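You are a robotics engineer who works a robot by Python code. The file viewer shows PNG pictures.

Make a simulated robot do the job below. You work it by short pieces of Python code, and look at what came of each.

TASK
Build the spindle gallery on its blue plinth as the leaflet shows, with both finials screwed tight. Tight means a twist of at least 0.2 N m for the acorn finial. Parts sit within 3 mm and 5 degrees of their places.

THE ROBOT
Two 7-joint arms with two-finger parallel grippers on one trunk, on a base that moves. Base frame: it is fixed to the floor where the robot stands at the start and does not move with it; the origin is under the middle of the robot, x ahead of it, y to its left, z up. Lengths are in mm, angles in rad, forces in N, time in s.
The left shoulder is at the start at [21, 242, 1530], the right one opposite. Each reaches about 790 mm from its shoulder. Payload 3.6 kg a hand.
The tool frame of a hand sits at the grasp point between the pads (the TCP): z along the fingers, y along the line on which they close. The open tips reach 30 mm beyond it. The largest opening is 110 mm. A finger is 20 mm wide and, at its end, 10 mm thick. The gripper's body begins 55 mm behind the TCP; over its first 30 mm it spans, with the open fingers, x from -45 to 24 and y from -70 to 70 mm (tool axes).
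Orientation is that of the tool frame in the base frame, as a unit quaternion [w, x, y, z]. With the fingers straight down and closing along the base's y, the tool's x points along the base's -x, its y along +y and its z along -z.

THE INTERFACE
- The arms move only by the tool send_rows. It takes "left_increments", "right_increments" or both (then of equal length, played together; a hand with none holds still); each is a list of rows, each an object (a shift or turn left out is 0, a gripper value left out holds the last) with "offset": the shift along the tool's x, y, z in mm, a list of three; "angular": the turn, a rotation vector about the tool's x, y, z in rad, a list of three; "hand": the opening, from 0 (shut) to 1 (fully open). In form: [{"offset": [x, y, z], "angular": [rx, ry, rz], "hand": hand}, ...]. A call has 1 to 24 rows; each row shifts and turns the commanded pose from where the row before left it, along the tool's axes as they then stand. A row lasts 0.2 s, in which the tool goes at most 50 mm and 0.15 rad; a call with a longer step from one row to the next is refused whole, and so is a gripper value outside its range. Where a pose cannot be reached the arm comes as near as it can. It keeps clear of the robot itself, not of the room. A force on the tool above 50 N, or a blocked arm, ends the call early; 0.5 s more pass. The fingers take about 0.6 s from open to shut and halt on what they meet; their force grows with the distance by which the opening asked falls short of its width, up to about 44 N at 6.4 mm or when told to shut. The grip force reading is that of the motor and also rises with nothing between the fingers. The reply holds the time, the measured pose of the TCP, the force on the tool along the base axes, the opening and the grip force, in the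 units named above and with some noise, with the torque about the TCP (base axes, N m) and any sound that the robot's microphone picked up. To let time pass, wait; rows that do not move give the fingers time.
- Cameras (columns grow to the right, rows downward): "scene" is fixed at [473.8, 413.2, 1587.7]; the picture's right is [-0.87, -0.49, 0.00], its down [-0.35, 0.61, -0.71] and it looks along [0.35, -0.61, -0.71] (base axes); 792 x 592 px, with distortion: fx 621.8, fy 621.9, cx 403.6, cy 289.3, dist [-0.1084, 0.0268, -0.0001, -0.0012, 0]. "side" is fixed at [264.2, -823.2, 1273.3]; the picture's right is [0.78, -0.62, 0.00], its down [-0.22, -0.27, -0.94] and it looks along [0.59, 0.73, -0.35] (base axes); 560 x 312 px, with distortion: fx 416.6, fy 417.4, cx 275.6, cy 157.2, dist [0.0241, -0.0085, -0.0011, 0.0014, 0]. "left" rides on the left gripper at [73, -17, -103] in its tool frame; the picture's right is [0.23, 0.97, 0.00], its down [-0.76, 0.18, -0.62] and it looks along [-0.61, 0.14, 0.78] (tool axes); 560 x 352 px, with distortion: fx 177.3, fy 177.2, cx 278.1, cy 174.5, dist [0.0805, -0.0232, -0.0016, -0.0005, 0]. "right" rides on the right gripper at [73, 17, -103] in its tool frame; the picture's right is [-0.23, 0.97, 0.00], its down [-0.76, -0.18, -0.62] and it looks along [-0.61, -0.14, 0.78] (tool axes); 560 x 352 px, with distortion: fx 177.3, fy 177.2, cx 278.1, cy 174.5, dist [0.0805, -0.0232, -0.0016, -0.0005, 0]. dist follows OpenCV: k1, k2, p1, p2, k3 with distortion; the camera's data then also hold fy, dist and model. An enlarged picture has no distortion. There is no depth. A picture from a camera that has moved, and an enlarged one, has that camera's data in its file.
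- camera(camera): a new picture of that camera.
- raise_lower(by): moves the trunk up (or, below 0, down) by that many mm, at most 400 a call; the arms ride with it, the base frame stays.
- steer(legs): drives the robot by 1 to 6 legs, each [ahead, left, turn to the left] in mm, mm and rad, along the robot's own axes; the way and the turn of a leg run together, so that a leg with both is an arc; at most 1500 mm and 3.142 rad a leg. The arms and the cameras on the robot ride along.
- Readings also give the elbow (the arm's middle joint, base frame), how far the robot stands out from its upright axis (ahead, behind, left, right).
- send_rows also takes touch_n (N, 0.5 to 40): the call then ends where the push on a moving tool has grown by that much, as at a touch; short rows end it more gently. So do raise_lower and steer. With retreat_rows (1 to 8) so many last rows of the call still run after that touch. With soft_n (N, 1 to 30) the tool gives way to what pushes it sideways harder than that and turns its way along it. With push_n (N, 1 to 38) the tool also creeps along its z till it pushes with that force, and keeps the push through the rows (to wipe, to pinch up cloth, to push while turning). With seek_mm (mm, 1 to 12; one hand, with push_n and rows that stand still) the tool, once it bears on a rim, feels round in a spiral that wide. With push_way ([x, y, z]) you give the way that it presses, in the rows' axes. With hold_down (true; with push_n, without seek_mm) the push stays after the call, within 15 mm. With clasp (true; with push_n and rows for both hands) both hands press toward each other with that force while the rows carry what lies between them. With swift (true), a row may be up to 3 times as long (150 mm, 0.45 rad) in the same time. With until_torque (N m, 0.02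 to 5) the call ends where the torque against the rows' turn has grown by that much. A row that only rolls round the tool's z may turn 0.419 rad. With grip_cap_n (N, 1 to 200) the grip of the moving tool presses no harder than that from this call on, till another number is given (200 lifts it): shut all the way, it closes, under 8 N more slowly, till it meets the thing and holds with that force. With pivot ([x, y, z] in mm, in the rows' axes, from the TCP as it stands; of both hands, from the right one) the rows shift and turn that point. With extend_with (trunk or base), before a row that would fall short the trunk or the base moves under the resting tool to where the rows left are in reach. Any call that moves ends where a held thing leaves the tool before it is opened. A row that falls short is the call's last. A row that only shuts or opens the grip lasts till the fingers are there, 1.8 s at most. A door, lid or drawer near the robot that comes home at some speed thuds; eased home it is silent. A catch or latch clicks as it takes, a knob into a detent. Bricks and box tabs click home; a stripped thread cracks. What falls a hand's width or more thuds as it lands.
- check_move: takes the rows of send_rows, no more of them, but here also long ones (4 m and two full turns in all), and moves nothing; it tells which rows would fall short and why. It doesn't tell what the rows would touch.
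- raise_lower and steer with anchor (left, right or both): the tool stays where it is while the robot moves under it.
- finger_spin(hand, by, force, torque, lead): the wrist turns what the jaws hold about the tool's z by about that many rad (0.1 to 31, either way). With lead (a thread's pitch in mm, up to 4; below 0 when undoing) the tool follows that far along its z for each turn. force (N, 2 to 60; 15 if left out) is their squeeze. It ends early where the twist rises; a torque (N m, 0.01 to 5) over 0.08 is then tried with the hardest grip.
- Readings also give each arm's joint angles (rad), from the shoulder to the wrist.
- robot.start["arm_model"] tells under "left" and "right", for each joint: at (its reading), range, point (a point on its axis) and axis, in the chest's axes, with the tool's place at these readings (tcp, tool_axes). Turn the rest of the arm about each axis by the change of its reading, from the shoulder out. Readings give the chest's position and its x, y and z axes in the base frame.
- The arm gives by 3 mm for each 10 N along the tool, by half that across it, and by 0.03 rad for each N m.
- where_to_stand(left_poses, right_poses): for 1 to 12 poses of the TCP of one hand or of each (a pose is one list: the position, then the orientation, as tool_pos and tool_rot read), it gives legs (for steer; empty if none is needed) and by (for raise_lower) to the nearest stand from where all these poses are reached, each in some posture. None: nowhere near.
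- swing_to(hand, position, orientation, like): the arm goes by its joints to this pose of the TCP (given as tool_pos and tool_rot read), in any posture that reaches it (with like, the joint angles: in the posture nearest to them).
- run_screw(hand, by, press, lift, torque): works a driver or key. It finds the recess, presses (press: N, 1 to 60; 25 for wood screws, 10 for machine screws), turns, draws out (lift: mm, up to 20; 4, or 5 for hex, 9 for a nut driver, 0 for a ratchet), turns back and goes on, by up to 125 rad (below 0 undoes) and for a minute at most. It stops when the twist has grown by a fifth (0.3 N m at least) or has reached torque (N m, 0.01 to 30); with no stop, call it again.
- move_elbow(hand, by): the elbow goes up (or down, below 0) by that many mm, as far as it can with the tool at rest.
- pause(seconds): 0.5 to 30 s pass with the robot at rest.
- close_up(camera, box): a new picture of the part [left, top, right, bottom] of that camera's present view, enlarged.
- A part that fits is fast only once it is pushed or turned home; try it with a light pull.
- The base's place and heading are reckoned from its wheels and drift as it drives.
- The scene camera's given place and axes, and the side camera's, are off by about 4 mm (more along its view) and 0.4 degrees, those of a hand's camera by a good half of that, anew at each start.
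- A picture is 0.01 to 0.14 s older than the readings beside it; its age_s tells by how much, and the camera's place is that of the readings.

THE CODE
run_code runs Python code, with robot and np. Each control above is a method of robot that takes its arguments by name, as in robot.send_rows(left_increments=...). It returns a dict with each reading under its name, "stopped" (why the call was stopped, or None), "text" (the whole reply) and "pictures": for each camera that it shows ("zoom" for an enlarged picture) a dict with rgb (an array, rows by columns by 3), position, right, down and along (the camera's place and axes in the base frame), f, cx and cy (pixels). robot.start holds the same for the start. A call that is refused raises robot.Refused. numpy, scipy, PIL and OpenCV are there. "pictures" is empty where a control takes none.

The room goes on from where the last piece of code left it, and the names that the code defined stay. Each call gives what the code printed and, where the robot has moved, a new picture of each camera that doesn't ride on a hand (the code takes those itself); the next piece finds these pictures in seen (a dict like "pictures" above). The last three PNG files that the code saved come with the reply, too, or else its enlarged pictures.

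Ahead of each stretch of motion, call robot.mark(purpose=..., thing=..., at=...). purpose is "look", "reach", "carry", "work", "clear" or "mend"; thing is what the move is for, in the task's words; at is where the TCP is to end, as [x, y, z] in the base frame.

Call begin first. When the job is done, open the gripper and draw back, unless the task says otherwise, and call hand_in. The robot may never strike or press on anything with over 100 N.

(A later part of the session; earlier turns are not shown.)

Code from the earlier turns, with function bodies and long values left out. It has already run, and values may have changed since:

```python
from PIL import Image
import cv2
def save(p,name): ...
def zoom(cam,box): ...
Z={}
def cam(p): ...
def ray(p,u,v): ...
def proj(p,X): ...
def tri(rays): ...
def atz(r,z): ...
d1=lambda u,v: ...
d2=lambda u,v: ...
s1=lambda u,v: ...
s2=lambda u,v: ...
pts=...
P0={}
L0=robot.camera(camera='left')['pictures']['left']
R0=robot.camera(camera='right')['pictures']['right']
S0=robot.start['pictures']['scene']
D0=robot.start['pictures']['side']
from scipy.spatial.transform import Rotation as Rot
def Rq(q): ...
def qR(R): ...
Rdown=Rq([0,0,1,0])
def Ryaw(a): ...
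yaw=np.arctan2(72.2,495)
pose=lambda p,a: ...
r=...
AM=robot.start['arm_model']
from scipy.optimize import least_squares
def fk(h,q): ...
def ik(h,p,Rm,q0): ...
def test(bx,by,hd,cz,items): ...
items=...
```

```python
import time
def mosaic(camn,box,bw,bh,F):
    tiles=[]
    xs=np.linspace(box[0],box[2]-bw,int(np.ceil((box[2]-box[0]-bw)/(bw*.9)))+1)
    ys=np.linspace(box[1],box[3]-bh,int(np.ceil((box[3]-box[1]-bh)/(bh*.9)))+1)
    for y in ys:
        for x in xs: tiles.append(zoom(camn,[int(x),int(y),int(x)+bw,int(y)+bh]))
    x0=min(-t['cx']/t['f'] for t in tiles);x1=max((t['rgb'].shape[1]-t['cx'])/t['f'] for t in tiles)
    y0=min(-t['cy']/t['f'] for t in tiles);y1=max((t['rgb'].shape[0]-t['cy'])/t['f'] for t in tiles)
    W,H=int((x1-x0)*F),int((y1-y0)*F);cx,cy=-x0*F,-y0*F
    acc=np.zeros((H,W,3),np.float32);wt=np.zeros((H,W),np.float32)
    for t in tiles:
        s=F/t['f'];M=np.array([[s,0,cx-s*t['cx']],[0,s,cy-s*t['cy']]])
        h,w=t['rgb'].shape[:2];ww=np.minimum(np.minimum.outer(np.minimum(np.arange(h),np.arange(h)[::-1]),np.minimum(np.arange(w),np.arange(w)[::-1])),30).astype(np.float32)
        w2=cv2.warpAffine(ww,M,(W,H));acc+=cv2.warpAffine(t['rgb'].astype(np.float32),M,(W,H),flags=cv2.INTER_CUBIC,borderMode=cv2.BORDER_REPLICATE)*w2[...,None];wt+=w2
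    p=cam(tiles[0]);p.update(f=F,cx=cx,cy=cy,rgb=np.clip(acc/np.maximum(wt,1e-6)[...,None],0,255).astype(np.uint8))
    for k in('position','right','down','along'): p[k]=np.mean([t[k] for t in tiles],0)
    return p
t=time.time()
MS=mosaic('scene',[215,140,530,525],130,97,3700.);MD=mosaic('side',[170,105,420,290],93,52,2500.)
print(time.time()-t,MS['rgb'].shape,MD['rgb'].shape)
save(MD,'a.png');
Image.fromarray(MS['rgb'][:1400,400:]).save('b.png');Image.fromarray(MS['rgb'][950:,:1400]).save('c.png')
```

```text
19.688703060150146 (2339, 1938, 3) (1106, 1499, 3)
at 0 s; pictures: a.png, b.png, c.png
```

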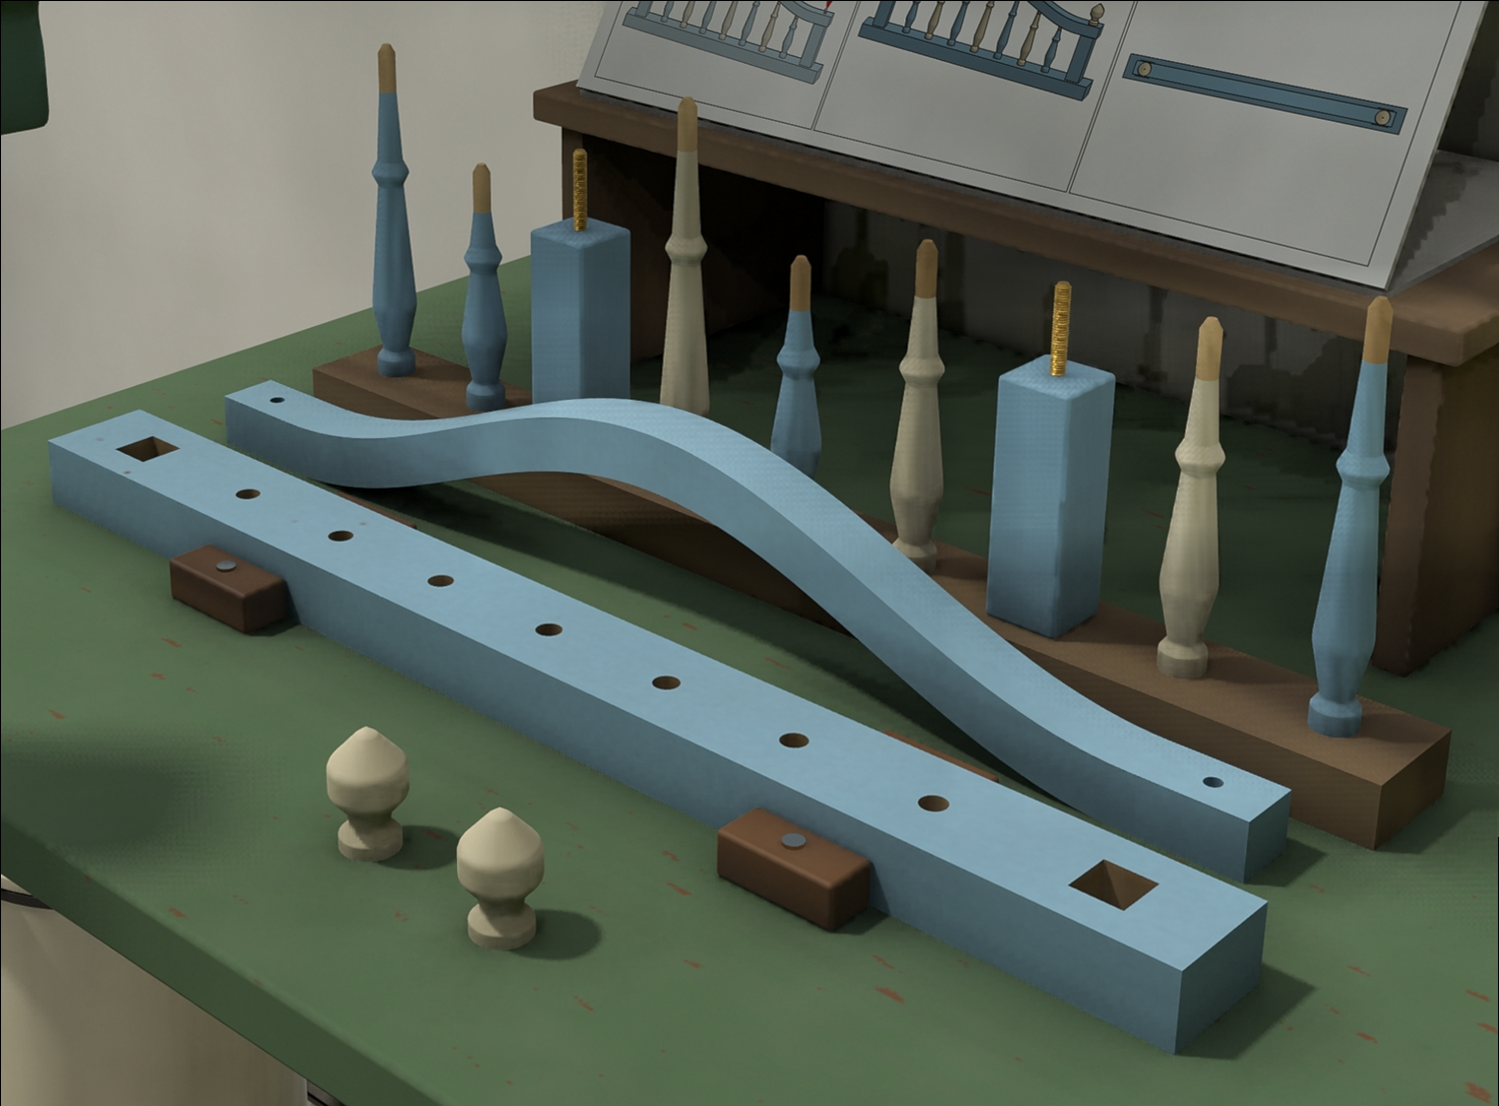

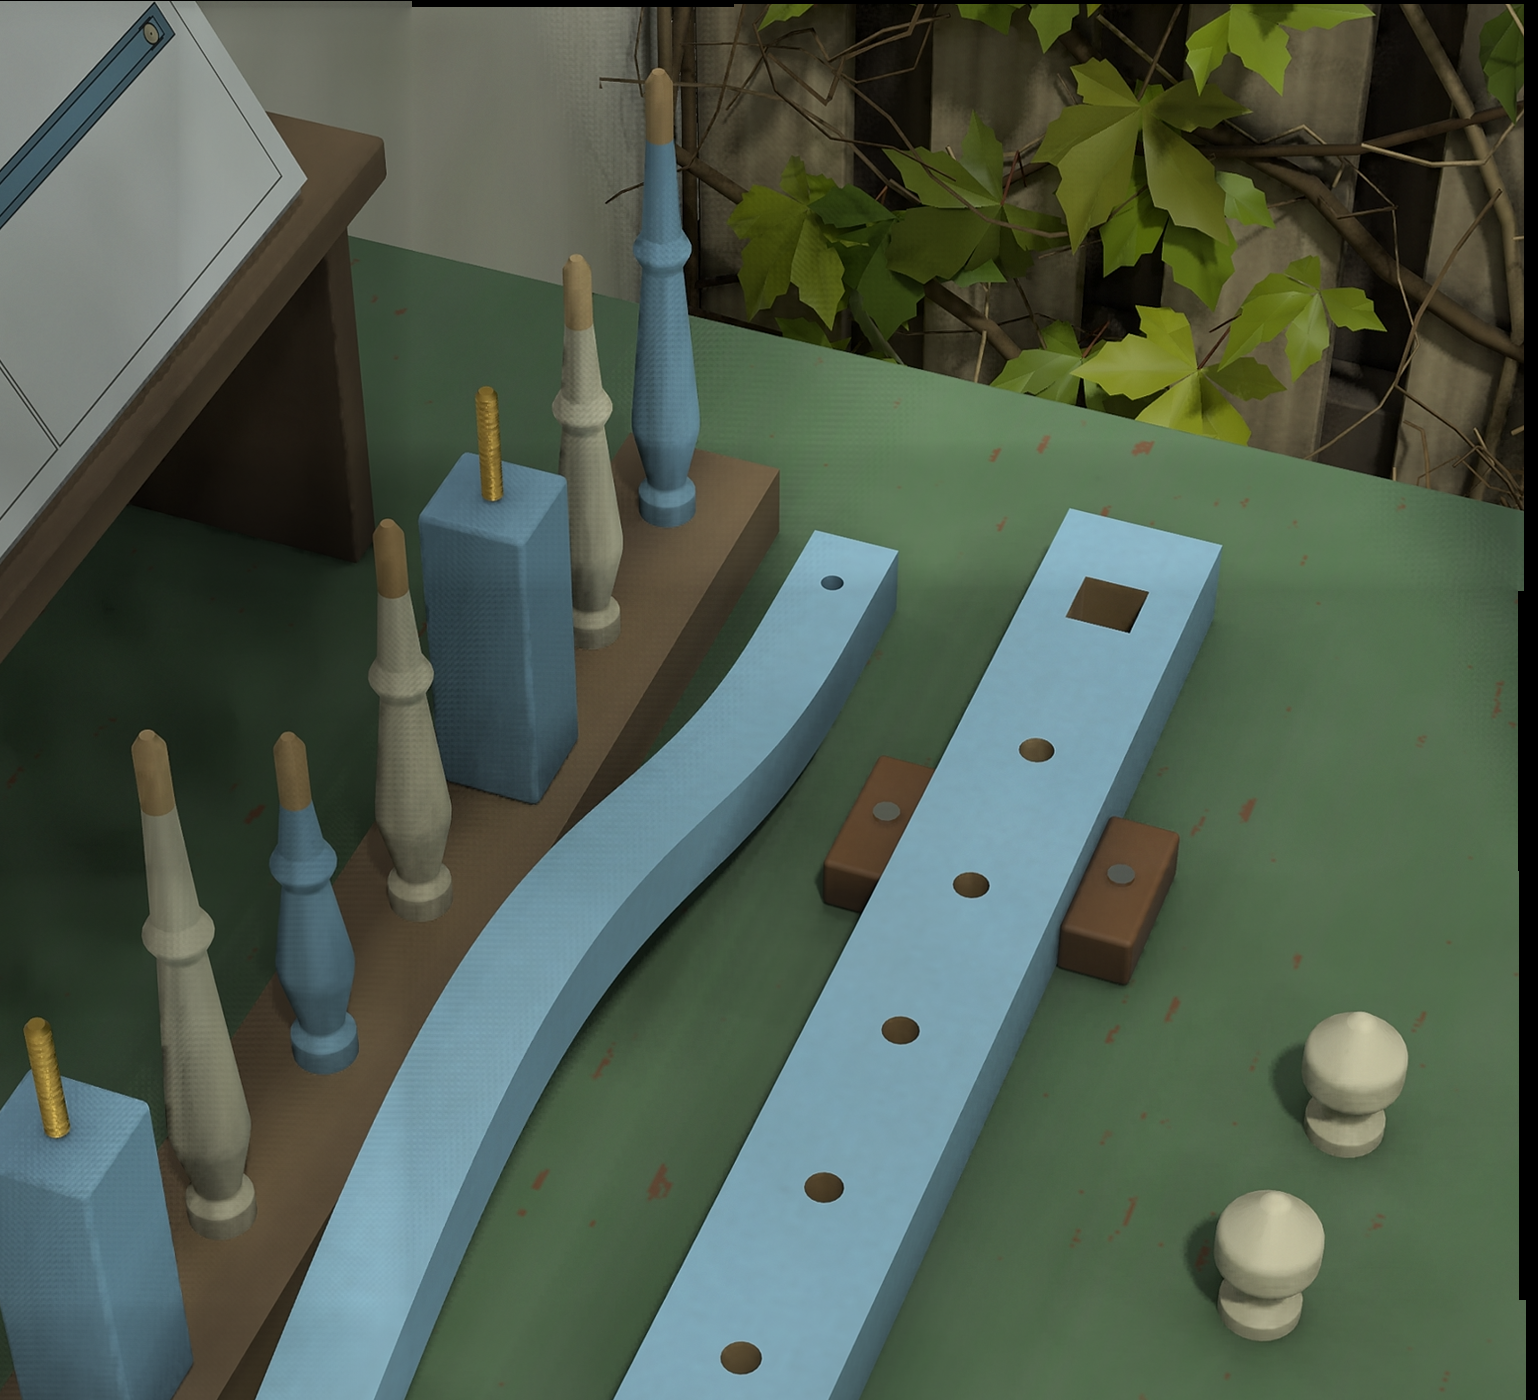

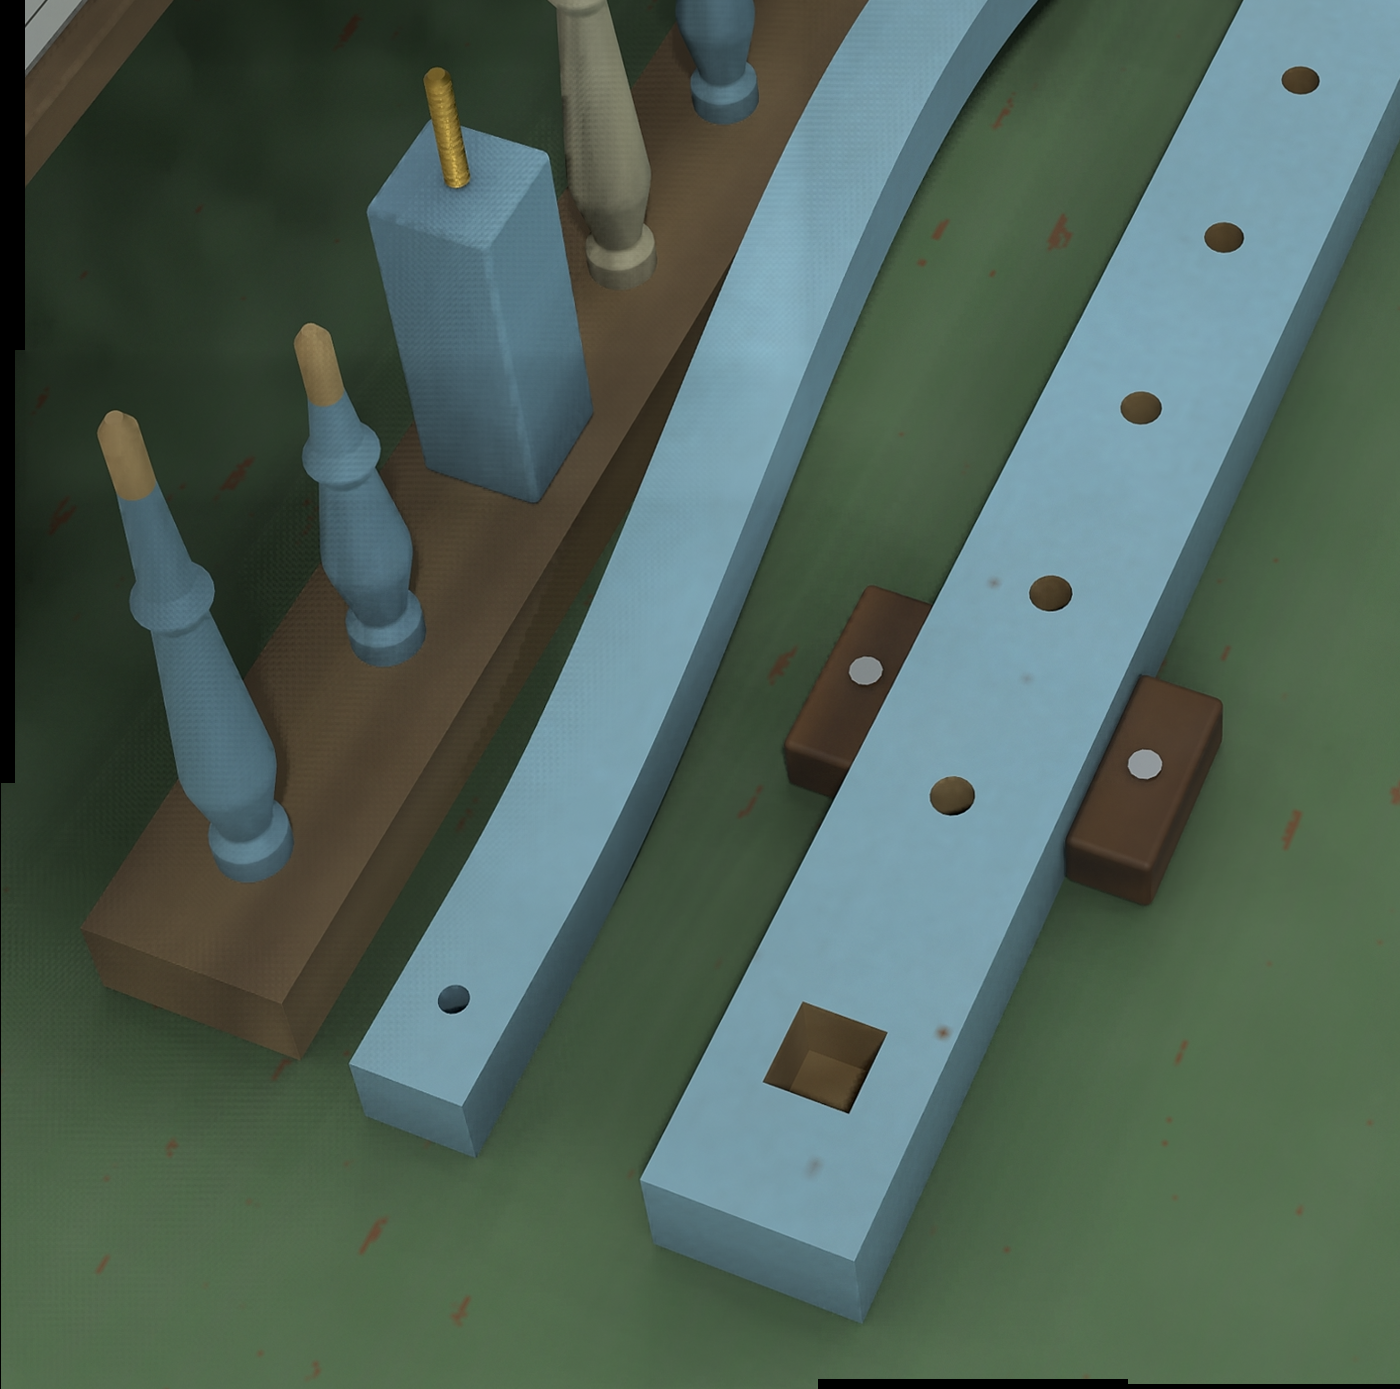

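```python
b=lambda u,v:(u+400,v); c=lambda u,v:(u,v+950)
def blob(p,uv,rad,dark=True):
    # centroid of a brown hole in blue surface
    u,v=int(round(uv[0])),int(round(uv[1]));im=p['rgb'][v-rad:v+rad+1,u-rad:u+rad+1].astype(float)
    g=im[...,2];bg=np.median(np.r_[g[0],g[-1],g[:,0],g[:,-1]]);fg=np.percentile(g,3)
    m=(g<bg-(bg-fg)*.45).astype(np.uint8);n,lab,st,ce=cv2.connectedComponentsWithStats(m)
    i=1+np.argmin([np.hypot(*(ce[j]-rad))+(1e3 if st[j,4]<10 else 0) for j in range(1,n)])
    return (u-rad+ce[i][0],v-rad+ce[i][1]),st[i]
OB={}
hs=[c(952,796),c(1051,593),c(1141,408),c(1224,237),b(900,1030),b(971,885),b(1036,750)];hd=[(248,493),(341,536),(441,581),(549,630),(666,683),(794,740),(933,803)]
for i in range(7):
    a,sa=blob(MS,hs[i],34);d,sd=blob(MD,hd[i],20);OB['h%d'%(i+1)]=(a,d);print(np.round(a,1),np.round(d,1),sa[2:4],sd[2:4])
OB.update({'pLf':(c(855,1261),(48.5,441)),'pLb':(c(640,1179),(140,409)),'pRf':(b(1222,545),(1182,970)),'pRb':(b(1070,508),(1267.5,902)),
'pLf0':(c(863,1324),(53,504)),
'sL1':(c(849,1113),(116,449)),'sL2':(c(763.5,1081),(153,436)),'sL3':(c(803,1002),(179.5,448.5)),'sL4':(c(887.5,1032),(142,461.5)),
'sR1':(b(1130.5,632.5),(1069,885)),'sR2':(b(1066,616),(1105,859.5)),'sR3':(b(1086,576.5),(1159,884)),'sR4':(b(1149,592),(1123,910)),
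'rL':(c(454,999),(277,400)),'rR':(b(832,582.5),(1213,782)),'rLf':(c(462,1106),(225,396.5)),'rLb':(c(349,1063),(271,380)),'rRf':(b(898,551),(1249,823)),'rRb':(b(815,530),(1291.5,791)),
'kLf':(c(283,1004),(313,370)),'kRf':(b(779,470),(1381,785)),'c1':(c(1145,764),(226,565.5)),'c2':(b(1120.5,874),(793,841)),
't1':(c(115,416),(386.5,45)),'t2':(c(310.5,328),(481,165)),'tP1':(c(436,75),(580,151)),'t4':(b(148,734),(688,98.5)),'t5':(b(288.5,736),(800.5,257)),'t6':(b(387.5,523),(928,241)),'tP2':(b(486,392),(1063.5,283.5)),'t8':(b(576,258),(1211.5,319)),'t9':(b(658,71.5),(1381.5,298.5)),
'bP1':(c(457.5,179),(580,229)),'bP2':(b(492,495),(1058,373)),
'f1':(b(1277,1196),(365.5,728)),'f2':(b(1361,1015),(499.5,809.5)),'leafBR':(b(306,179),(1384,288))})
known={'h%d'%(i+1):(0,180-60*i,0) for i in range(7)}
names=list(OB)
RW=Rot.from_rotvec([0,0,yaw]);OW=np.array([769.1,-147,840.2])
def camW0(p):
    return RW.inv().apply(p['position']-OW),RW.inv()*Rot.from_matrix(np.array([p['right'],p['down'],p['along']]).T)
def withpose(p,pos,R):
    q=dict(p);M=R.as_matrix();q.update(position=pos,right=M[:,0],down=M[:,1],along=M[:,2]);return q
cs,cd=camW0(MS),camW0(MD)
X0=np.array([tri([ray(withpose(MS,*cs),*OB[n][0]),ray(withpose(MD,*cd),*OB[n][1])])[0] for n in names])
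def unpack(x):
    return withpose(MS,cs[0]+x[:3],Rot.from_rotvec(x[3:6]/1000)*cs[1]),withpose(MD,cd[0]+x[6:9],Rot.from_rotvec(x[9:12]/1000)*cd[1]),x[12:].reshape(-1,3)
uS=np.array([OB[n][0] for n in names]);uD=np.array([OB[n][1] for n in names]);wg=np.array([3. if n in known else 1. for n in names])[:,None]
def res(x):
    s,d,X=unpack(x);G=dict(zip(names,X))
    r=[((proj(s,X)-uS)*wg).ravel(),((proj(d,X)-uD)*wg).ravel()]
    for n in known: r.append((G[n]-known[n])*30)
    r.append([G[n][2]*30 for n in names if n[:2] in('sL','sR') or n in('pLf','pLb','pRf','pRb')])
    r.append([(G['tP1'][2]-G['tP2'][2])*5,*((G['pLf']-G['pLf0'])[:2]*10)])
    return np.concatenate(r)
sol=least_squares(res,np.r_[np.zeros(12),X0.ravel()]);MSW,MDW,X=unpack(sol.x);G=dict(zip(names,X))
np.set_printoptions(precision=2)
print(sol.x[:12],np.sqrt(np.mean(sol.fun**2)))
for n in names: print(n,G[n],proj(MSW,G[n])-OB[n][0],proj(MDW,G[n])-OB[n][1])
```

```text
[ 952.  1745.6] [247.4 493.6] [45 40] [24 10]
[1050.3 1543. ] [340.1 535.5] [44 36] [25 10]
[1140.6 1357.5] [440.4 580.4] [42 33] [26 12]
[1223.7 1187.1] [548.4 629.3] [40 31] [27 12]
[1300.2 1029.9] [665.7 682.3] [38 29] [28 14]
[1370.7  884.6] [793.6 740. ] [37 26] [30 15]
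[1436.2  749.7] [933. 803.] [36 24] [31 17]
[ 3.38 -4.2  -4.67  5.06  4.4  -5.25  3.48 -3.63  5.41 -1.97 -0.73  1.6 ] 0.25791614569214016
h1 [ -0. 180.   0.] [-0.04  0.12] [0.17 0.04]
h2 [  0. 120.   0.] [0.15 0.07] [ 0.2  -0.04]
h3 [ 0. 60.  0.] [ 0.06 -0.04] [-0.08  0.15]
h4 [-0. -0. -0.] [-0.08 -0.03] [-0.05  0.01]
h5 [ -0. -60.  -0.] [-0.11 -0.  ] [-0.03 -0.02]
h6 [   0. -120.   -0.] [-0.  -0.1] [-0.12 -0.05]
h7 [   0. -180.   -0.] [ 0.07 -0.01] [ 0.05 -0.05]
pLf [-25.13 289.63  -0.  ] [-0.08 -0.91] [-0.95 -0.52]
pLb [ 24.9  289.67   0.  ] [-0.11 -0.13] [-0.31  0.2 ]
pRf [ -24.93 -289.94    0.  ] [-0.35 -0.11] [-0.22  0.53]
pRb [  24.6  -290.08   -0.  ] [0.19 0.05] [ 0.11 -0.32]
pLf0 [-25.12 289.61 -30.75] [-0.01  0.45] [ 0.01 -0.45]
sL1 [-10.23 259.92  -0.  ] [-0.26 -0.43] [-0.92  0.05]
sL2 [ 10.07 259.85  -0.  ] [-0.07 -0.14] [-0.29 -0.02]
sL3 [  9.92 239.76   0.  ] [0.17 0.25] [ 0.53 -0.16]
sL4 [-10.36 239.66   0.  ] [0.09 0.29] [0.55 0.32]
sR1 [ -10.33 -240.22    0.  ] [-0.49 -0.57] [-0.58  0.72]
sR2 [  10.11 -240.28   -0.  ] [-0.07 -0.17] [-0.14  0.09]
sR3 [   9.98 -260.26   -0.  ] [ 0.03 -0.23] [-0.13 -0.1 ]
sR4 [ -10.25 -260.1     0.  ] [-0.28  0.04] [-0.1   0.49]
rL [ 84.3  264.17  -5.88] [0.04 0.05] [ 0.12 -0.08]
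rR [  84.41 -235.62   -5.91] [0.06 0.11] [ 0.1  -0.09]
rLf [ 70.52 285.96  -6.26] [-0.09 -0.11] [-0.26  0.17]
rLb [ 98.36 286.05  -5.94] [-0.03 -0.03] [-0.08  0.05]
rRf [  70.43 -257.67   -6.27] [0.16 0.31] [ 0.26 -0.26]
rRb [  98.24 -257.77   -6.22] [0.21 0.43] [ 0.36 -0.36]
kLf [118.69 279.3   -4.86] [-0.08 -0.11] [-0.24  0.17]
kRf [ 118.8  -279.56   -4.1 ] [-0.1  -0.21] [-0.17  0.18]
c1 [-35.95 149.78 -10.8 ] [0.01 0.01] [ 0.02 -0.01]
c2 [ -35.91 -150.1   -10.96] [0.16 0.23] [ 0.26 -0.2 ]
t1 [144.71 247.48 156.63] [-0.01 -0.01] [-0.02  0.02]
t2 [144.66 185.54 112.37] [0.15 0.27] [ 0.48 -0.43]
tP1 [144.86 123.95 131.26] [-0.06 -0.19] [-0.28  0.03]
t4 [144.75  61.6  166.43] [-0.01 -0.02] [-0.03  0.03]
t5 [144.59  -0.07 112.51] [0.07 0.15] [ 0.18 -0.19]
t6 [144.8  -62.2  133.48] [-0.06 -0.13] [-0.14  0.16]
tP2 [ 144.79 -124.07  131.28] [-0.12 -0.17] [-0.19  0.41]
t8 [ 144.69 -185.99  133.53] [0.12 0.32] [ 0.27 -0.33]
t9 [ 144.78 -248.04  156.67] [0.17 0.49] [ 0.36 -0.48]
bP1 [144.68 124.    95.87] [-0.06 -0.11] [-0.18  0.16]
bP2 [ 144.93 -124.04   95.9 ] [-0.18 -0.4 ] [-0.4   0.44]
f1 [-113.71  -26.82   15.38] [0.04 0.04] [ 0.06 -0.04]
f2 [-117.92  -96.41   15.04] [0.38 0.48] [ 0.6  -0.39]
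leafBR [ 237.84 -204.12  125.25] [0.02 0.06] [ 0.05 -0.07]
at 0 s; pictures: none, as the robot has not moved
```

```python
def ortho(p,O,eu,ev,ur,vr,s,grid=10):
    us=np.arange(ur[0],ur[1],1/s);vs=np.arange(vr[1],vr[0],-1/s);U,V=np.meshgrid(us,vs)
    P=np.array(O,float)+U.reshape(-1,1)*np.array(eu,float)+V.reshape(-1,1)*np.array(ev,float)
    uv=proj(p,P).astype(np.float32).reshape(U.shape+(2,))
    im=cv2.remap(p['rgb'],uv[...,0],uv[...,1],cv2.INTER_CUBIC)
    if grid:
        ov=im.copy()
        for u in np.arange(np.ceil(ur[0]/grid)*grid,ur[1],grid):
            x=int(round((u-ur[0])*s));cv2.line(ov,(x,0),(x,im.shape[0]),(255,255,0),1);cv2.putText(ov,'%d'%u,(x+1,10),0,.35,(255,0,0))
        for v in np.arange(np.ceil(vr[0]/grid)*grid,vr[1],grid):
            y=int(round((vr[1]-v)*s));cv2.line(ov,(0,y),(im.shape[1],y),(255,255,0),1);cv2.putText(ov,'%d'%v,(1,y-1),0,.35,(255,0,0))
        im=cv2.addWeighted(im,.5,ov,.5,0)
    return im
def axview(p,xy,zr,w,s,grid=10):
    d=np.r_[np.array(xy)-p['position'][:2],0];d/=np.linalg.norm(d)
    return ortho(p,[xy[0],xy[1],0],np.cross(d,[0,0,1]),[0,0,1],(-w,w),zr,s,grid)
Image.fromarray(np.hstack([axview(MDW,(144.75,y),(-10,175),22,6) for y in (248,186,62,-186,-124)])).save('a.png')
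Image.fromarray(np.hstack([axview(m,G[f][:2],(-40,25),22,8,5) for f in('f1','f2') for m in(MDW,MSW)])).save('b.png')
Image.fromarray(np.vstack([ortho(MDW,[70.4,14.3,0],[0,-1,0],[0,0,1],(-290,290),(-40,60),3),np.pad(np.hstack([ortho(MSW,[144.75,y,96],[0,-1,0],[1,0,0],(-25,25),(-25,25),8,5) for y in(124,-124)]+[ortho(MSW,G['rL'],[0,-1,0],[1,0,0],(-25,25),(-25,25),8,5),ortho(MSW,G['h1'],[0,-1,0],[1,0,0],(-25,25),(-25,25),8,5)]),((0,0),(0,140),(0,0)))])).save('c.png')
```

```text
at 0 s; pictures: a.png, b.png, c.png
```

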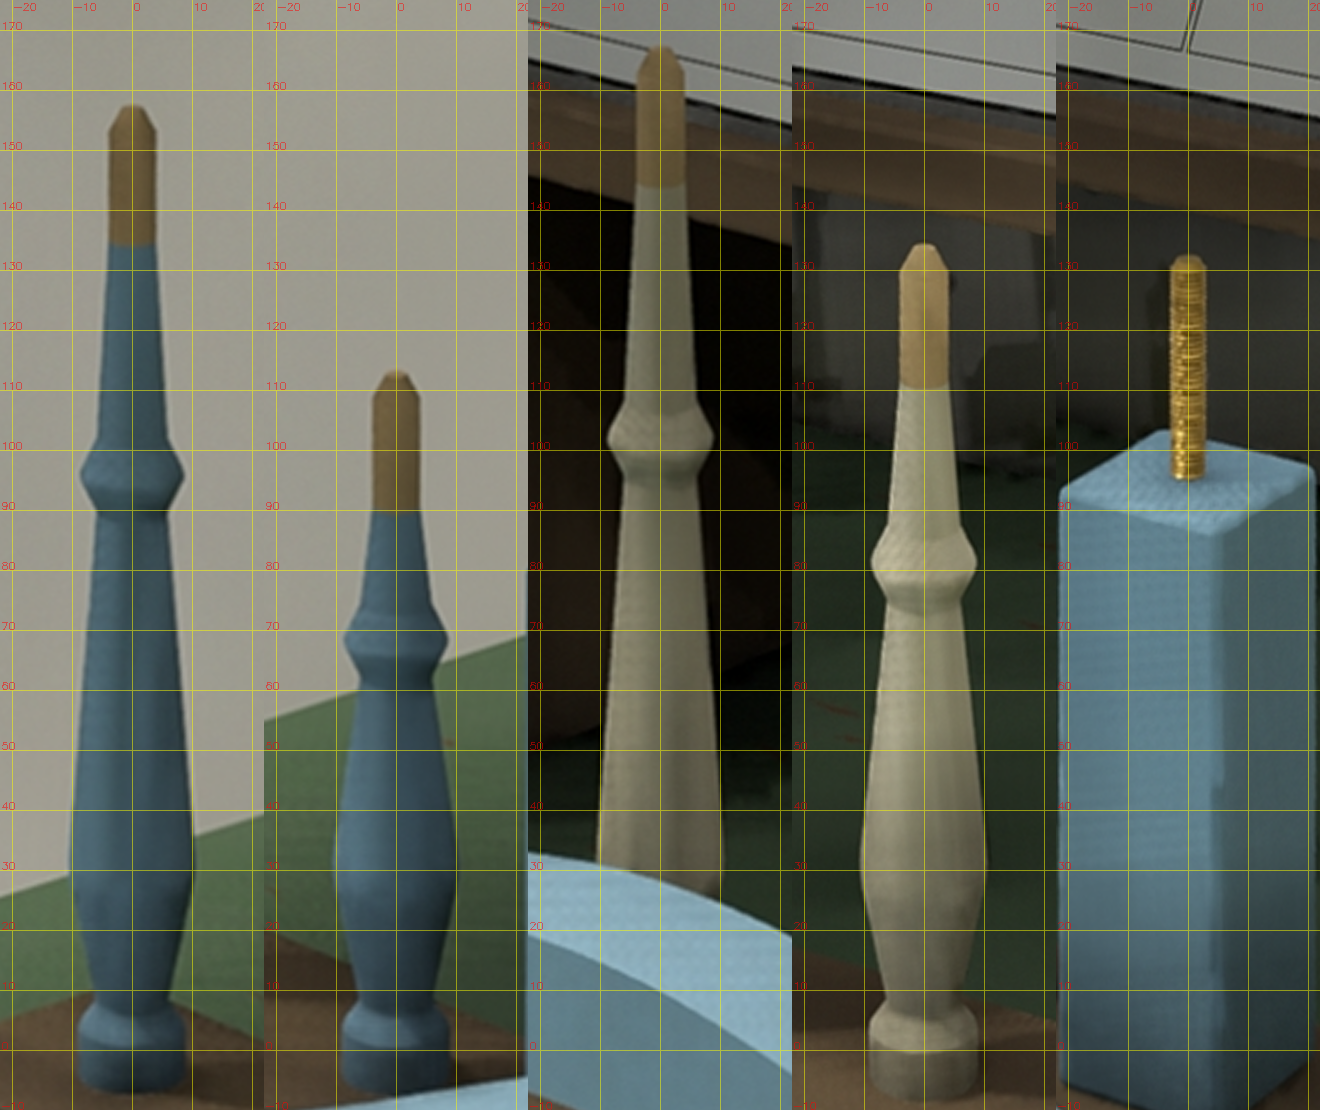

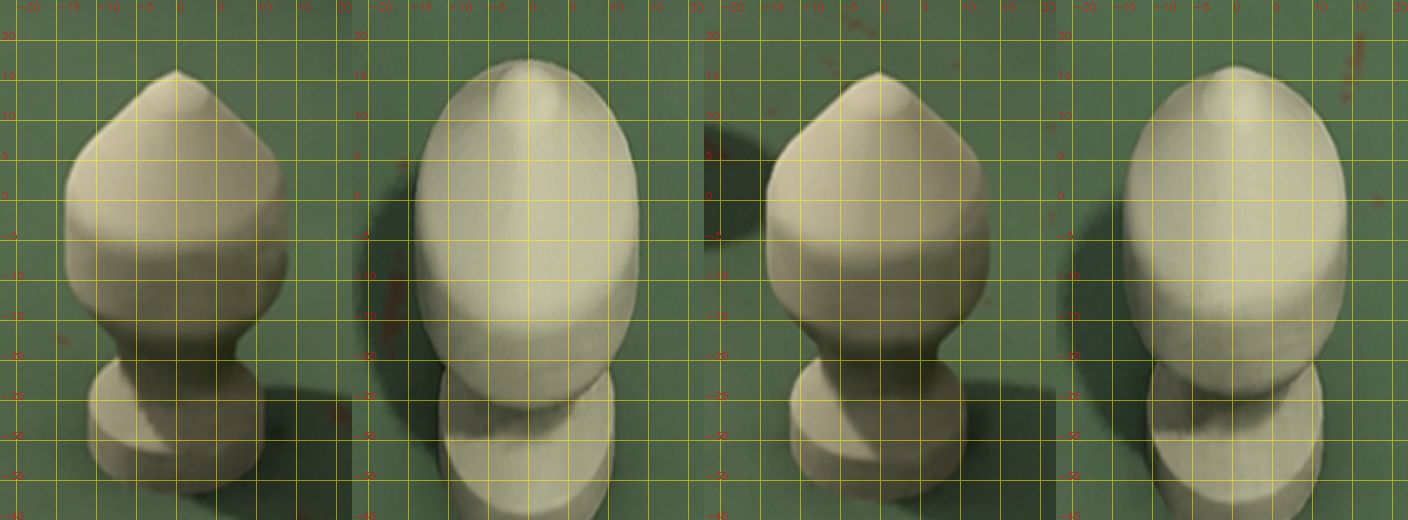

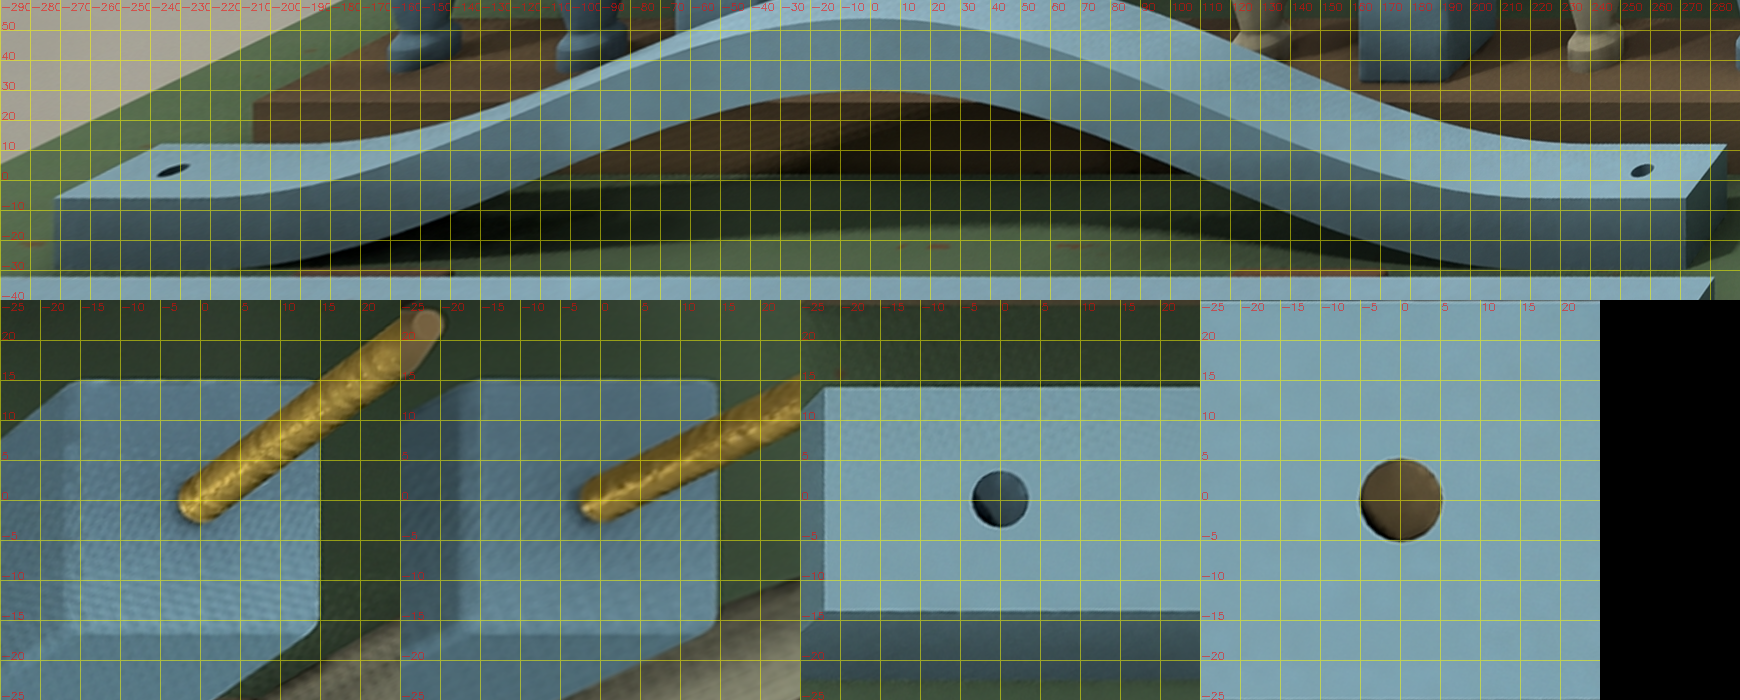

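```python
GD=mosaic('side',[0,0,200,145],93,52,2500.);GS=mosaic('scene',[640,40,790,235],130,97,3700.);GS2=mosaic('scene',[590,390,760,592],130,97,3700.)
save(GD,'a.png');save(GS,'b.png');save(GS2,'c.png')
```

```text
at 0 s; pictures: a.png, b.png, c.png
```

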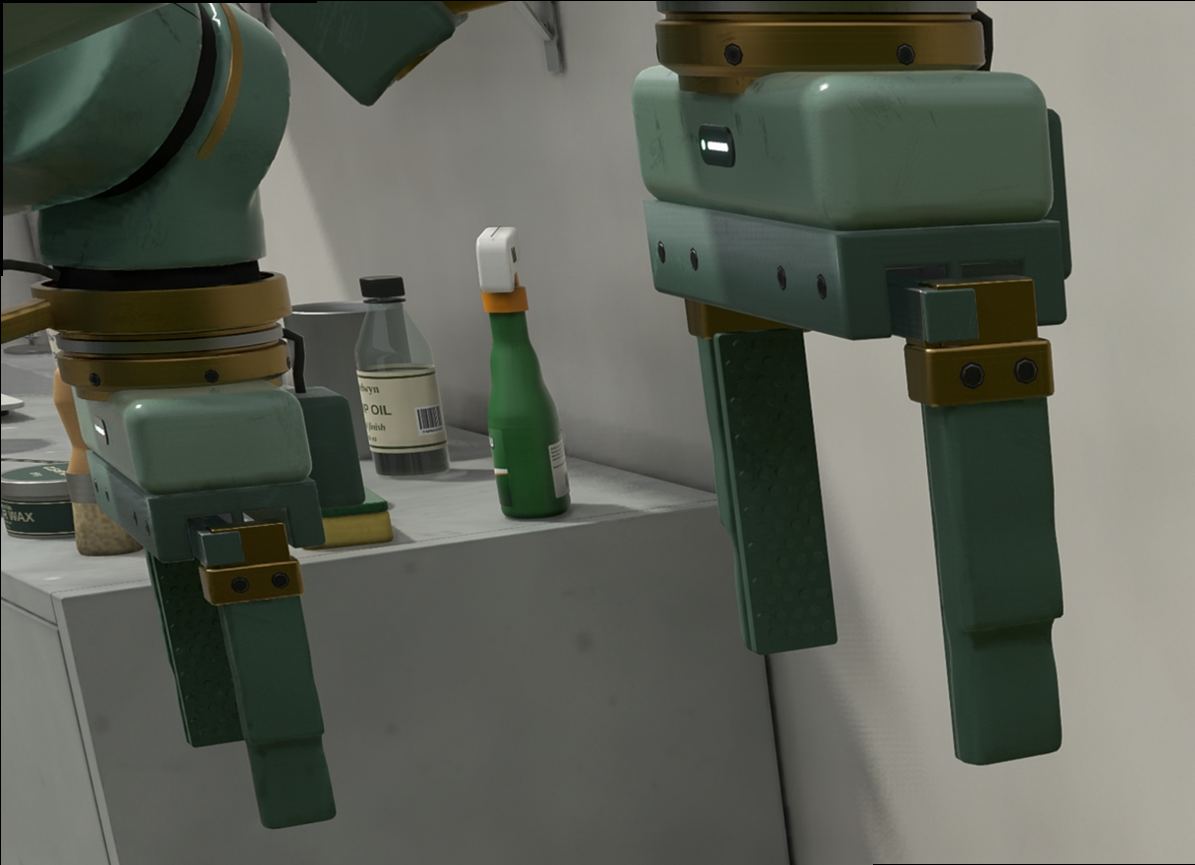

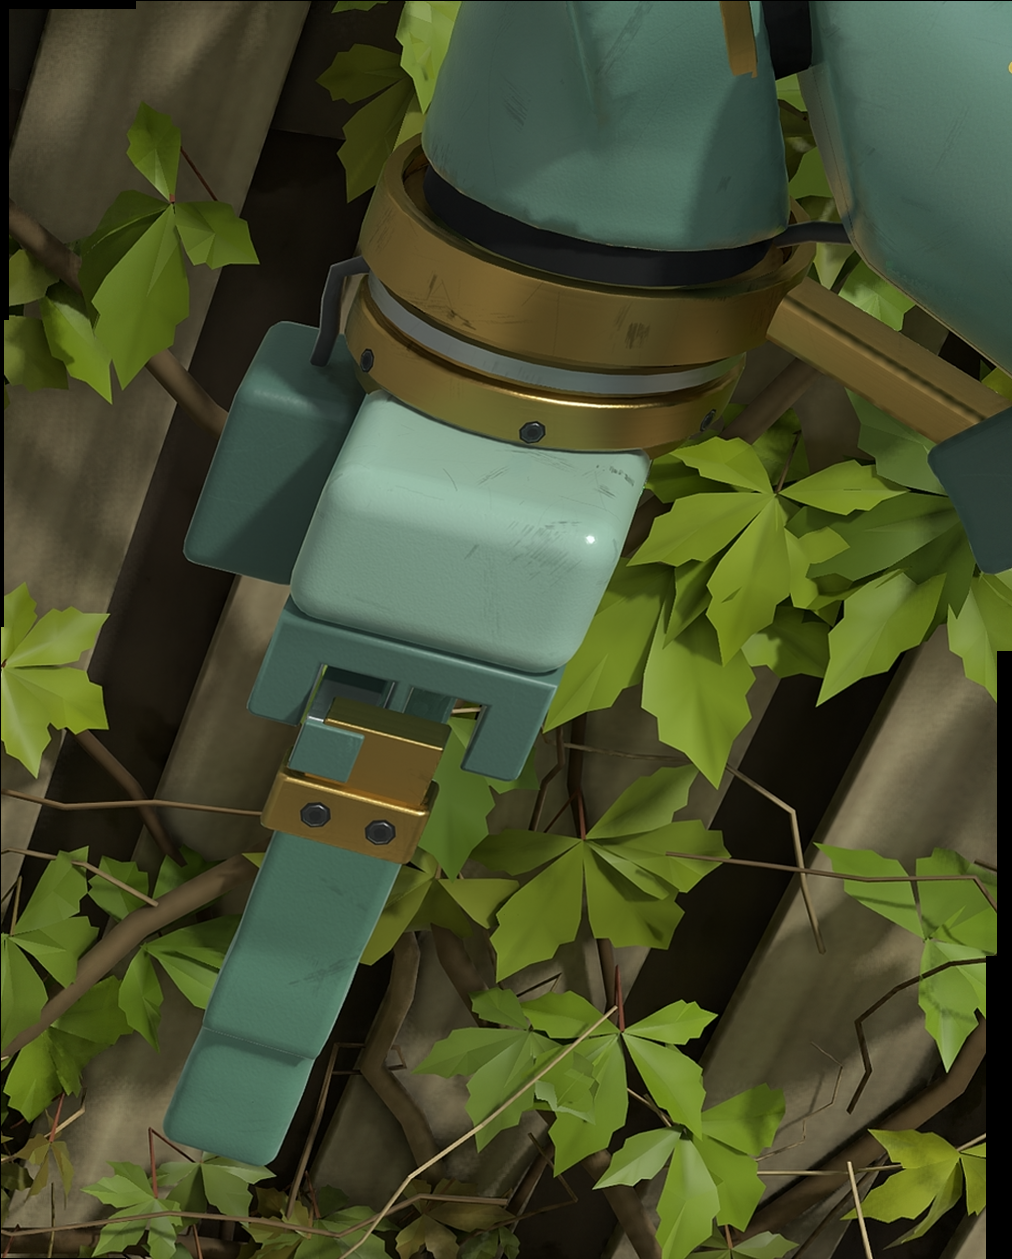

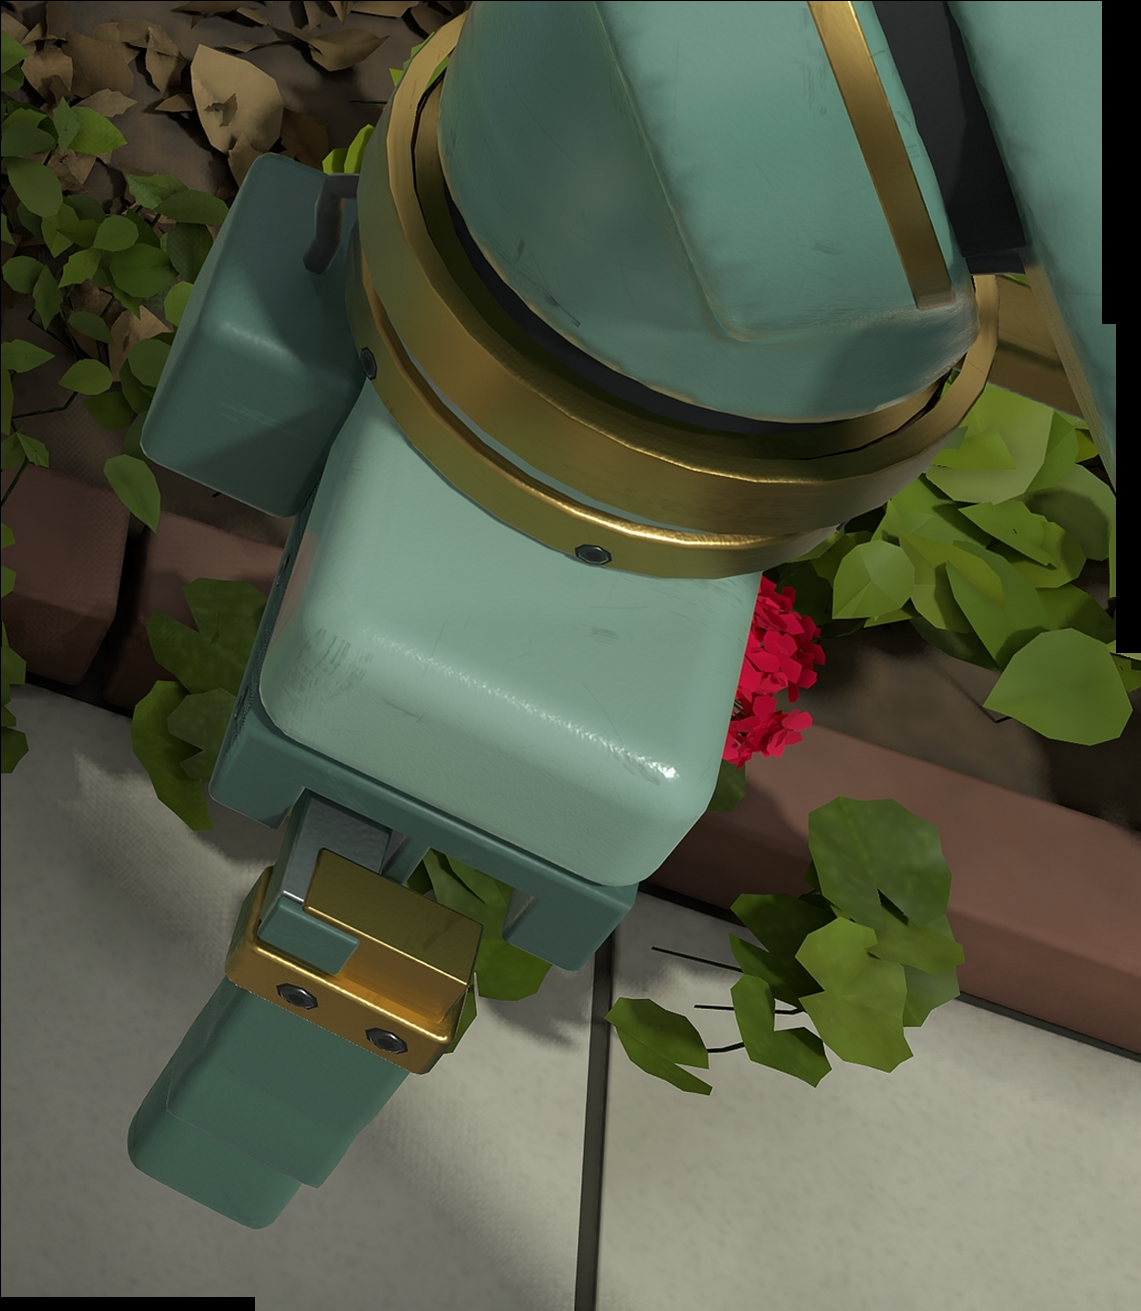

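```python
def fixW(p,camn):
    m=MSW if camn=='scene' else MDW;q=dict(p)
    for k in('position','right','down','along'): q[k]=m[k]
    return q
def read(n=6):
    rs=[robot.camera(camera='left') for i in range(n)];out={}
    for h in('left','right'):
        ps=np.array([r[h+'_tool_pos'] for r in rs]);Rs=Rot.concatenate([Rq(r[h+'_tool_rot']) for r in rs])
        out[h]=(ps.mean(0),Rs.mean());out[h+'_sd']=ps.std(0)
    out['r']=rs[-1];return out
try:
    rd=read(); print(rd['left'][0],rd['right'][0],rd['left_sd'],rd['r']['text'])
except Exception as e:
    print(repr(e)); print(robot.camera(camera='left')['text'])
    rd={h:(np.array(robot.start[h+'_tool_pos']),Rq(robot.start[h+'_tool_rot'])) for h in('left','right')}
gd,gs,gs2=fixW(GD,'side'),fixW(GS,'scene'),fixW(GS2,'scene')
# (hand,picture,pixel,feature)
ob=[('right',gd,(972,376),(1,-1)),('right',gd,(1025,371),(-1,-1)),('left',gd,(239.5,585),(1,-1)),('left',gd,(280,580.5),(-1,-1)),('right',gs,(315,814.5),(-1,1)),('right',gs,(380,831.5),(1,1)),('left',gs2,(296,995),(-1,1)),('left',gs2,(385,1041),(1,1))]
tips=[('right',gd,(755,657),(10,55,30)),('right',gd,(838,644),(-10,55,30)),('left',gd,(191,748),(10,55,30))]
def res(x):
    R=Rot.from_rotvec([x[7],x[8],x[3]]);r=[]
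    for h,p,uv,s in ob: r+=list(proj(p,R.inv().apply(rd[h][0]+rd[h][1].apply([s[0]*x[4],s[1]*x[5],x[6]])-x[:3]))-uv)
    for h,p,uv,s in tips: r+=list(.3*(proj(p,R.inv().apply(rd[h][0]+rd[h][1].apply(s)-x[:3]))-uv))
    return r+[x[7]*1000,x[8]*1000,(x[5]-70)]
s=least_squares(res,np.r_[OW,yaw,5,70,-47,0,0]);print(s.x[:7],s.x[3],s.x[7:]*1000,s.fun)
```

```text
KeyError('left_tool_pos')
taken
[ 764.49 -148.22  830.11    0.14    5.49   72.5   -48.91] 0.14438463261850784 [-1.3  -0.33] [-1.1  -0.73 -0.45 -0.41  1.9   0.43  1.54  0.19 -0.36  0.24 -0.49  0.8   0.44  0.56  0.91 -0.88  0.24 -0.21 -0.09  0.03  0.88  0.05 -1.3  -0.33
  2.5 ]
at 0 s; pictures: none, as the robot has not moved
```

```python
OW=s.x[:3].copy();OW[2]=830.;yaw=s.x[3];RW=Rot.from_rotvec([0,0,yaw]);SCREW=s.x[4:7].copy()
for i in range(3):
    p=robot.camera(camera='right')['pictures']['right'];print(p['position'],np.round(p['along'],4).tolist())
def show(r): print(r['text'])
robot.mark(purpose='reach',thing='spindles',at=[469,-297,1055])
r=robot.raise_lower(by=-100,anchor='left');print(r['stopped'],r['chest position'])
if not r['stopped']:
    r=robot.raise_lower(by=-110,anchor='both')
show(r)
```

```text
[ 397.  -279.6 1257.4] [0.6066, -0.1404, -0.7825]
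[ 397.  -279.6 1257.4] [0.6066, -0.1404, -0.7825]
[ 397.  -279.6 1257.4] [0.6066, -0.1404, -0.7825]
None [2.3, 0.2, 1510.0]
time_s: 1.5
left_tool_pos: [402.1, 92.6, 1058.4]
left_tool_rot: [0.0, 0.001, 1.0, 0.0]
left_force: [0.8, 0.1, -0.5]
left_torque: [-0.01, 0.01, -0.01]
left_opening: 110.1
left_grasp_force: 0.1
left_joint angles: [0.279, -0.12, -0.344, 1.464, 0.761, -2.203, 1.14]
left_elbow: [134.1, 193.4, 1222.4]
left hand out of reach, approached as far as the arm can: row 1
right_tool_pos: [469.8, -296.0, 1137.1]
right_tool_rot: [0.0, 0.001, 1.0, 0.0]
right_force: [-0.5, 0.2, 0.3]
right_torque: [0.02, -0.01, 0.02]
right_opening: 109.9
right_grasp_force: 0.0
right_joint angles: [0.529, -0.117, 0.325, 1.456, 1.899, 2.478, 1.848]
right_elbow: [201.6, -214.7, 1253.7]
trunk travel left (down, up): [-622.0, 141.0]
robot x, y, heading: [0.4, -3.8, -0.001]
stands out: [524.0, 279.0, 301.0, 366.0]
chest position: [2.4, 0.1, 1510.0]
chest axes: [[1.0, 0.0, -0.005], [0.0, 1.0, 0.0], [0.005, 0.0, 1.0]]
at 2 s; pictures: scene, side
```

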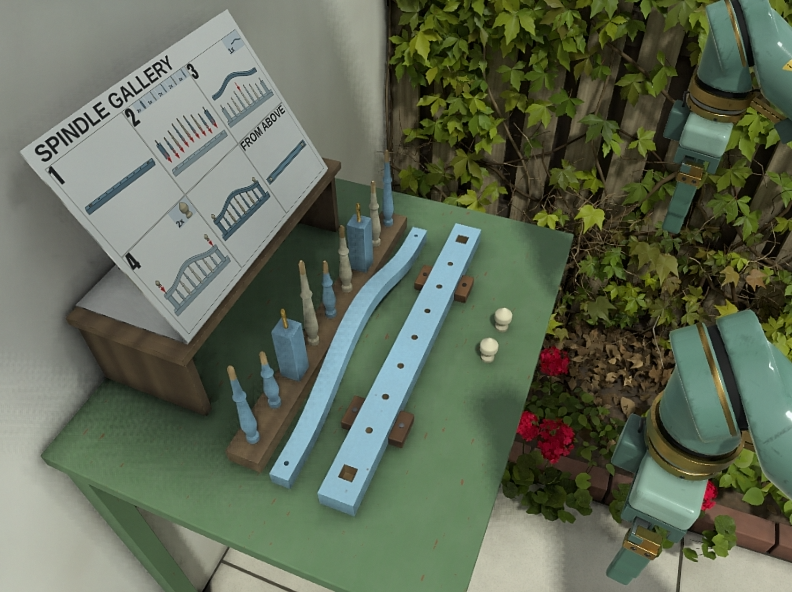

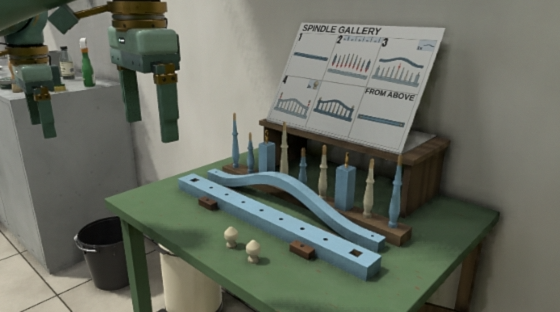

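```python
def chk(**k):
    r=robot.check_move(**k);print(r['text']);return r
r=chk(left_increments=[{'offset':[0,0,-20]}]*10);print(r.keys())
r=chk(right_increments=[{'offset':[0,0,-20]}]*10)
r=chk(left_increments=[{'offset':[-10,15,-20]}]*10)
```

```text
every row is in reach
dict_keys(['stopped', 'text', 'every row is in reach', 'pictures'])
right hand would fall short: row 9, 10 (row 9: joint 5, 6 at its end (1 is at the shoulder); short by 18.0 mm and 0.0 rad; another posture of the arm reaches the last pose; with extend_with the robot looks for a place from which the rows are in reach)
every row is in reach
at 2 s; pictures: scene, side
```

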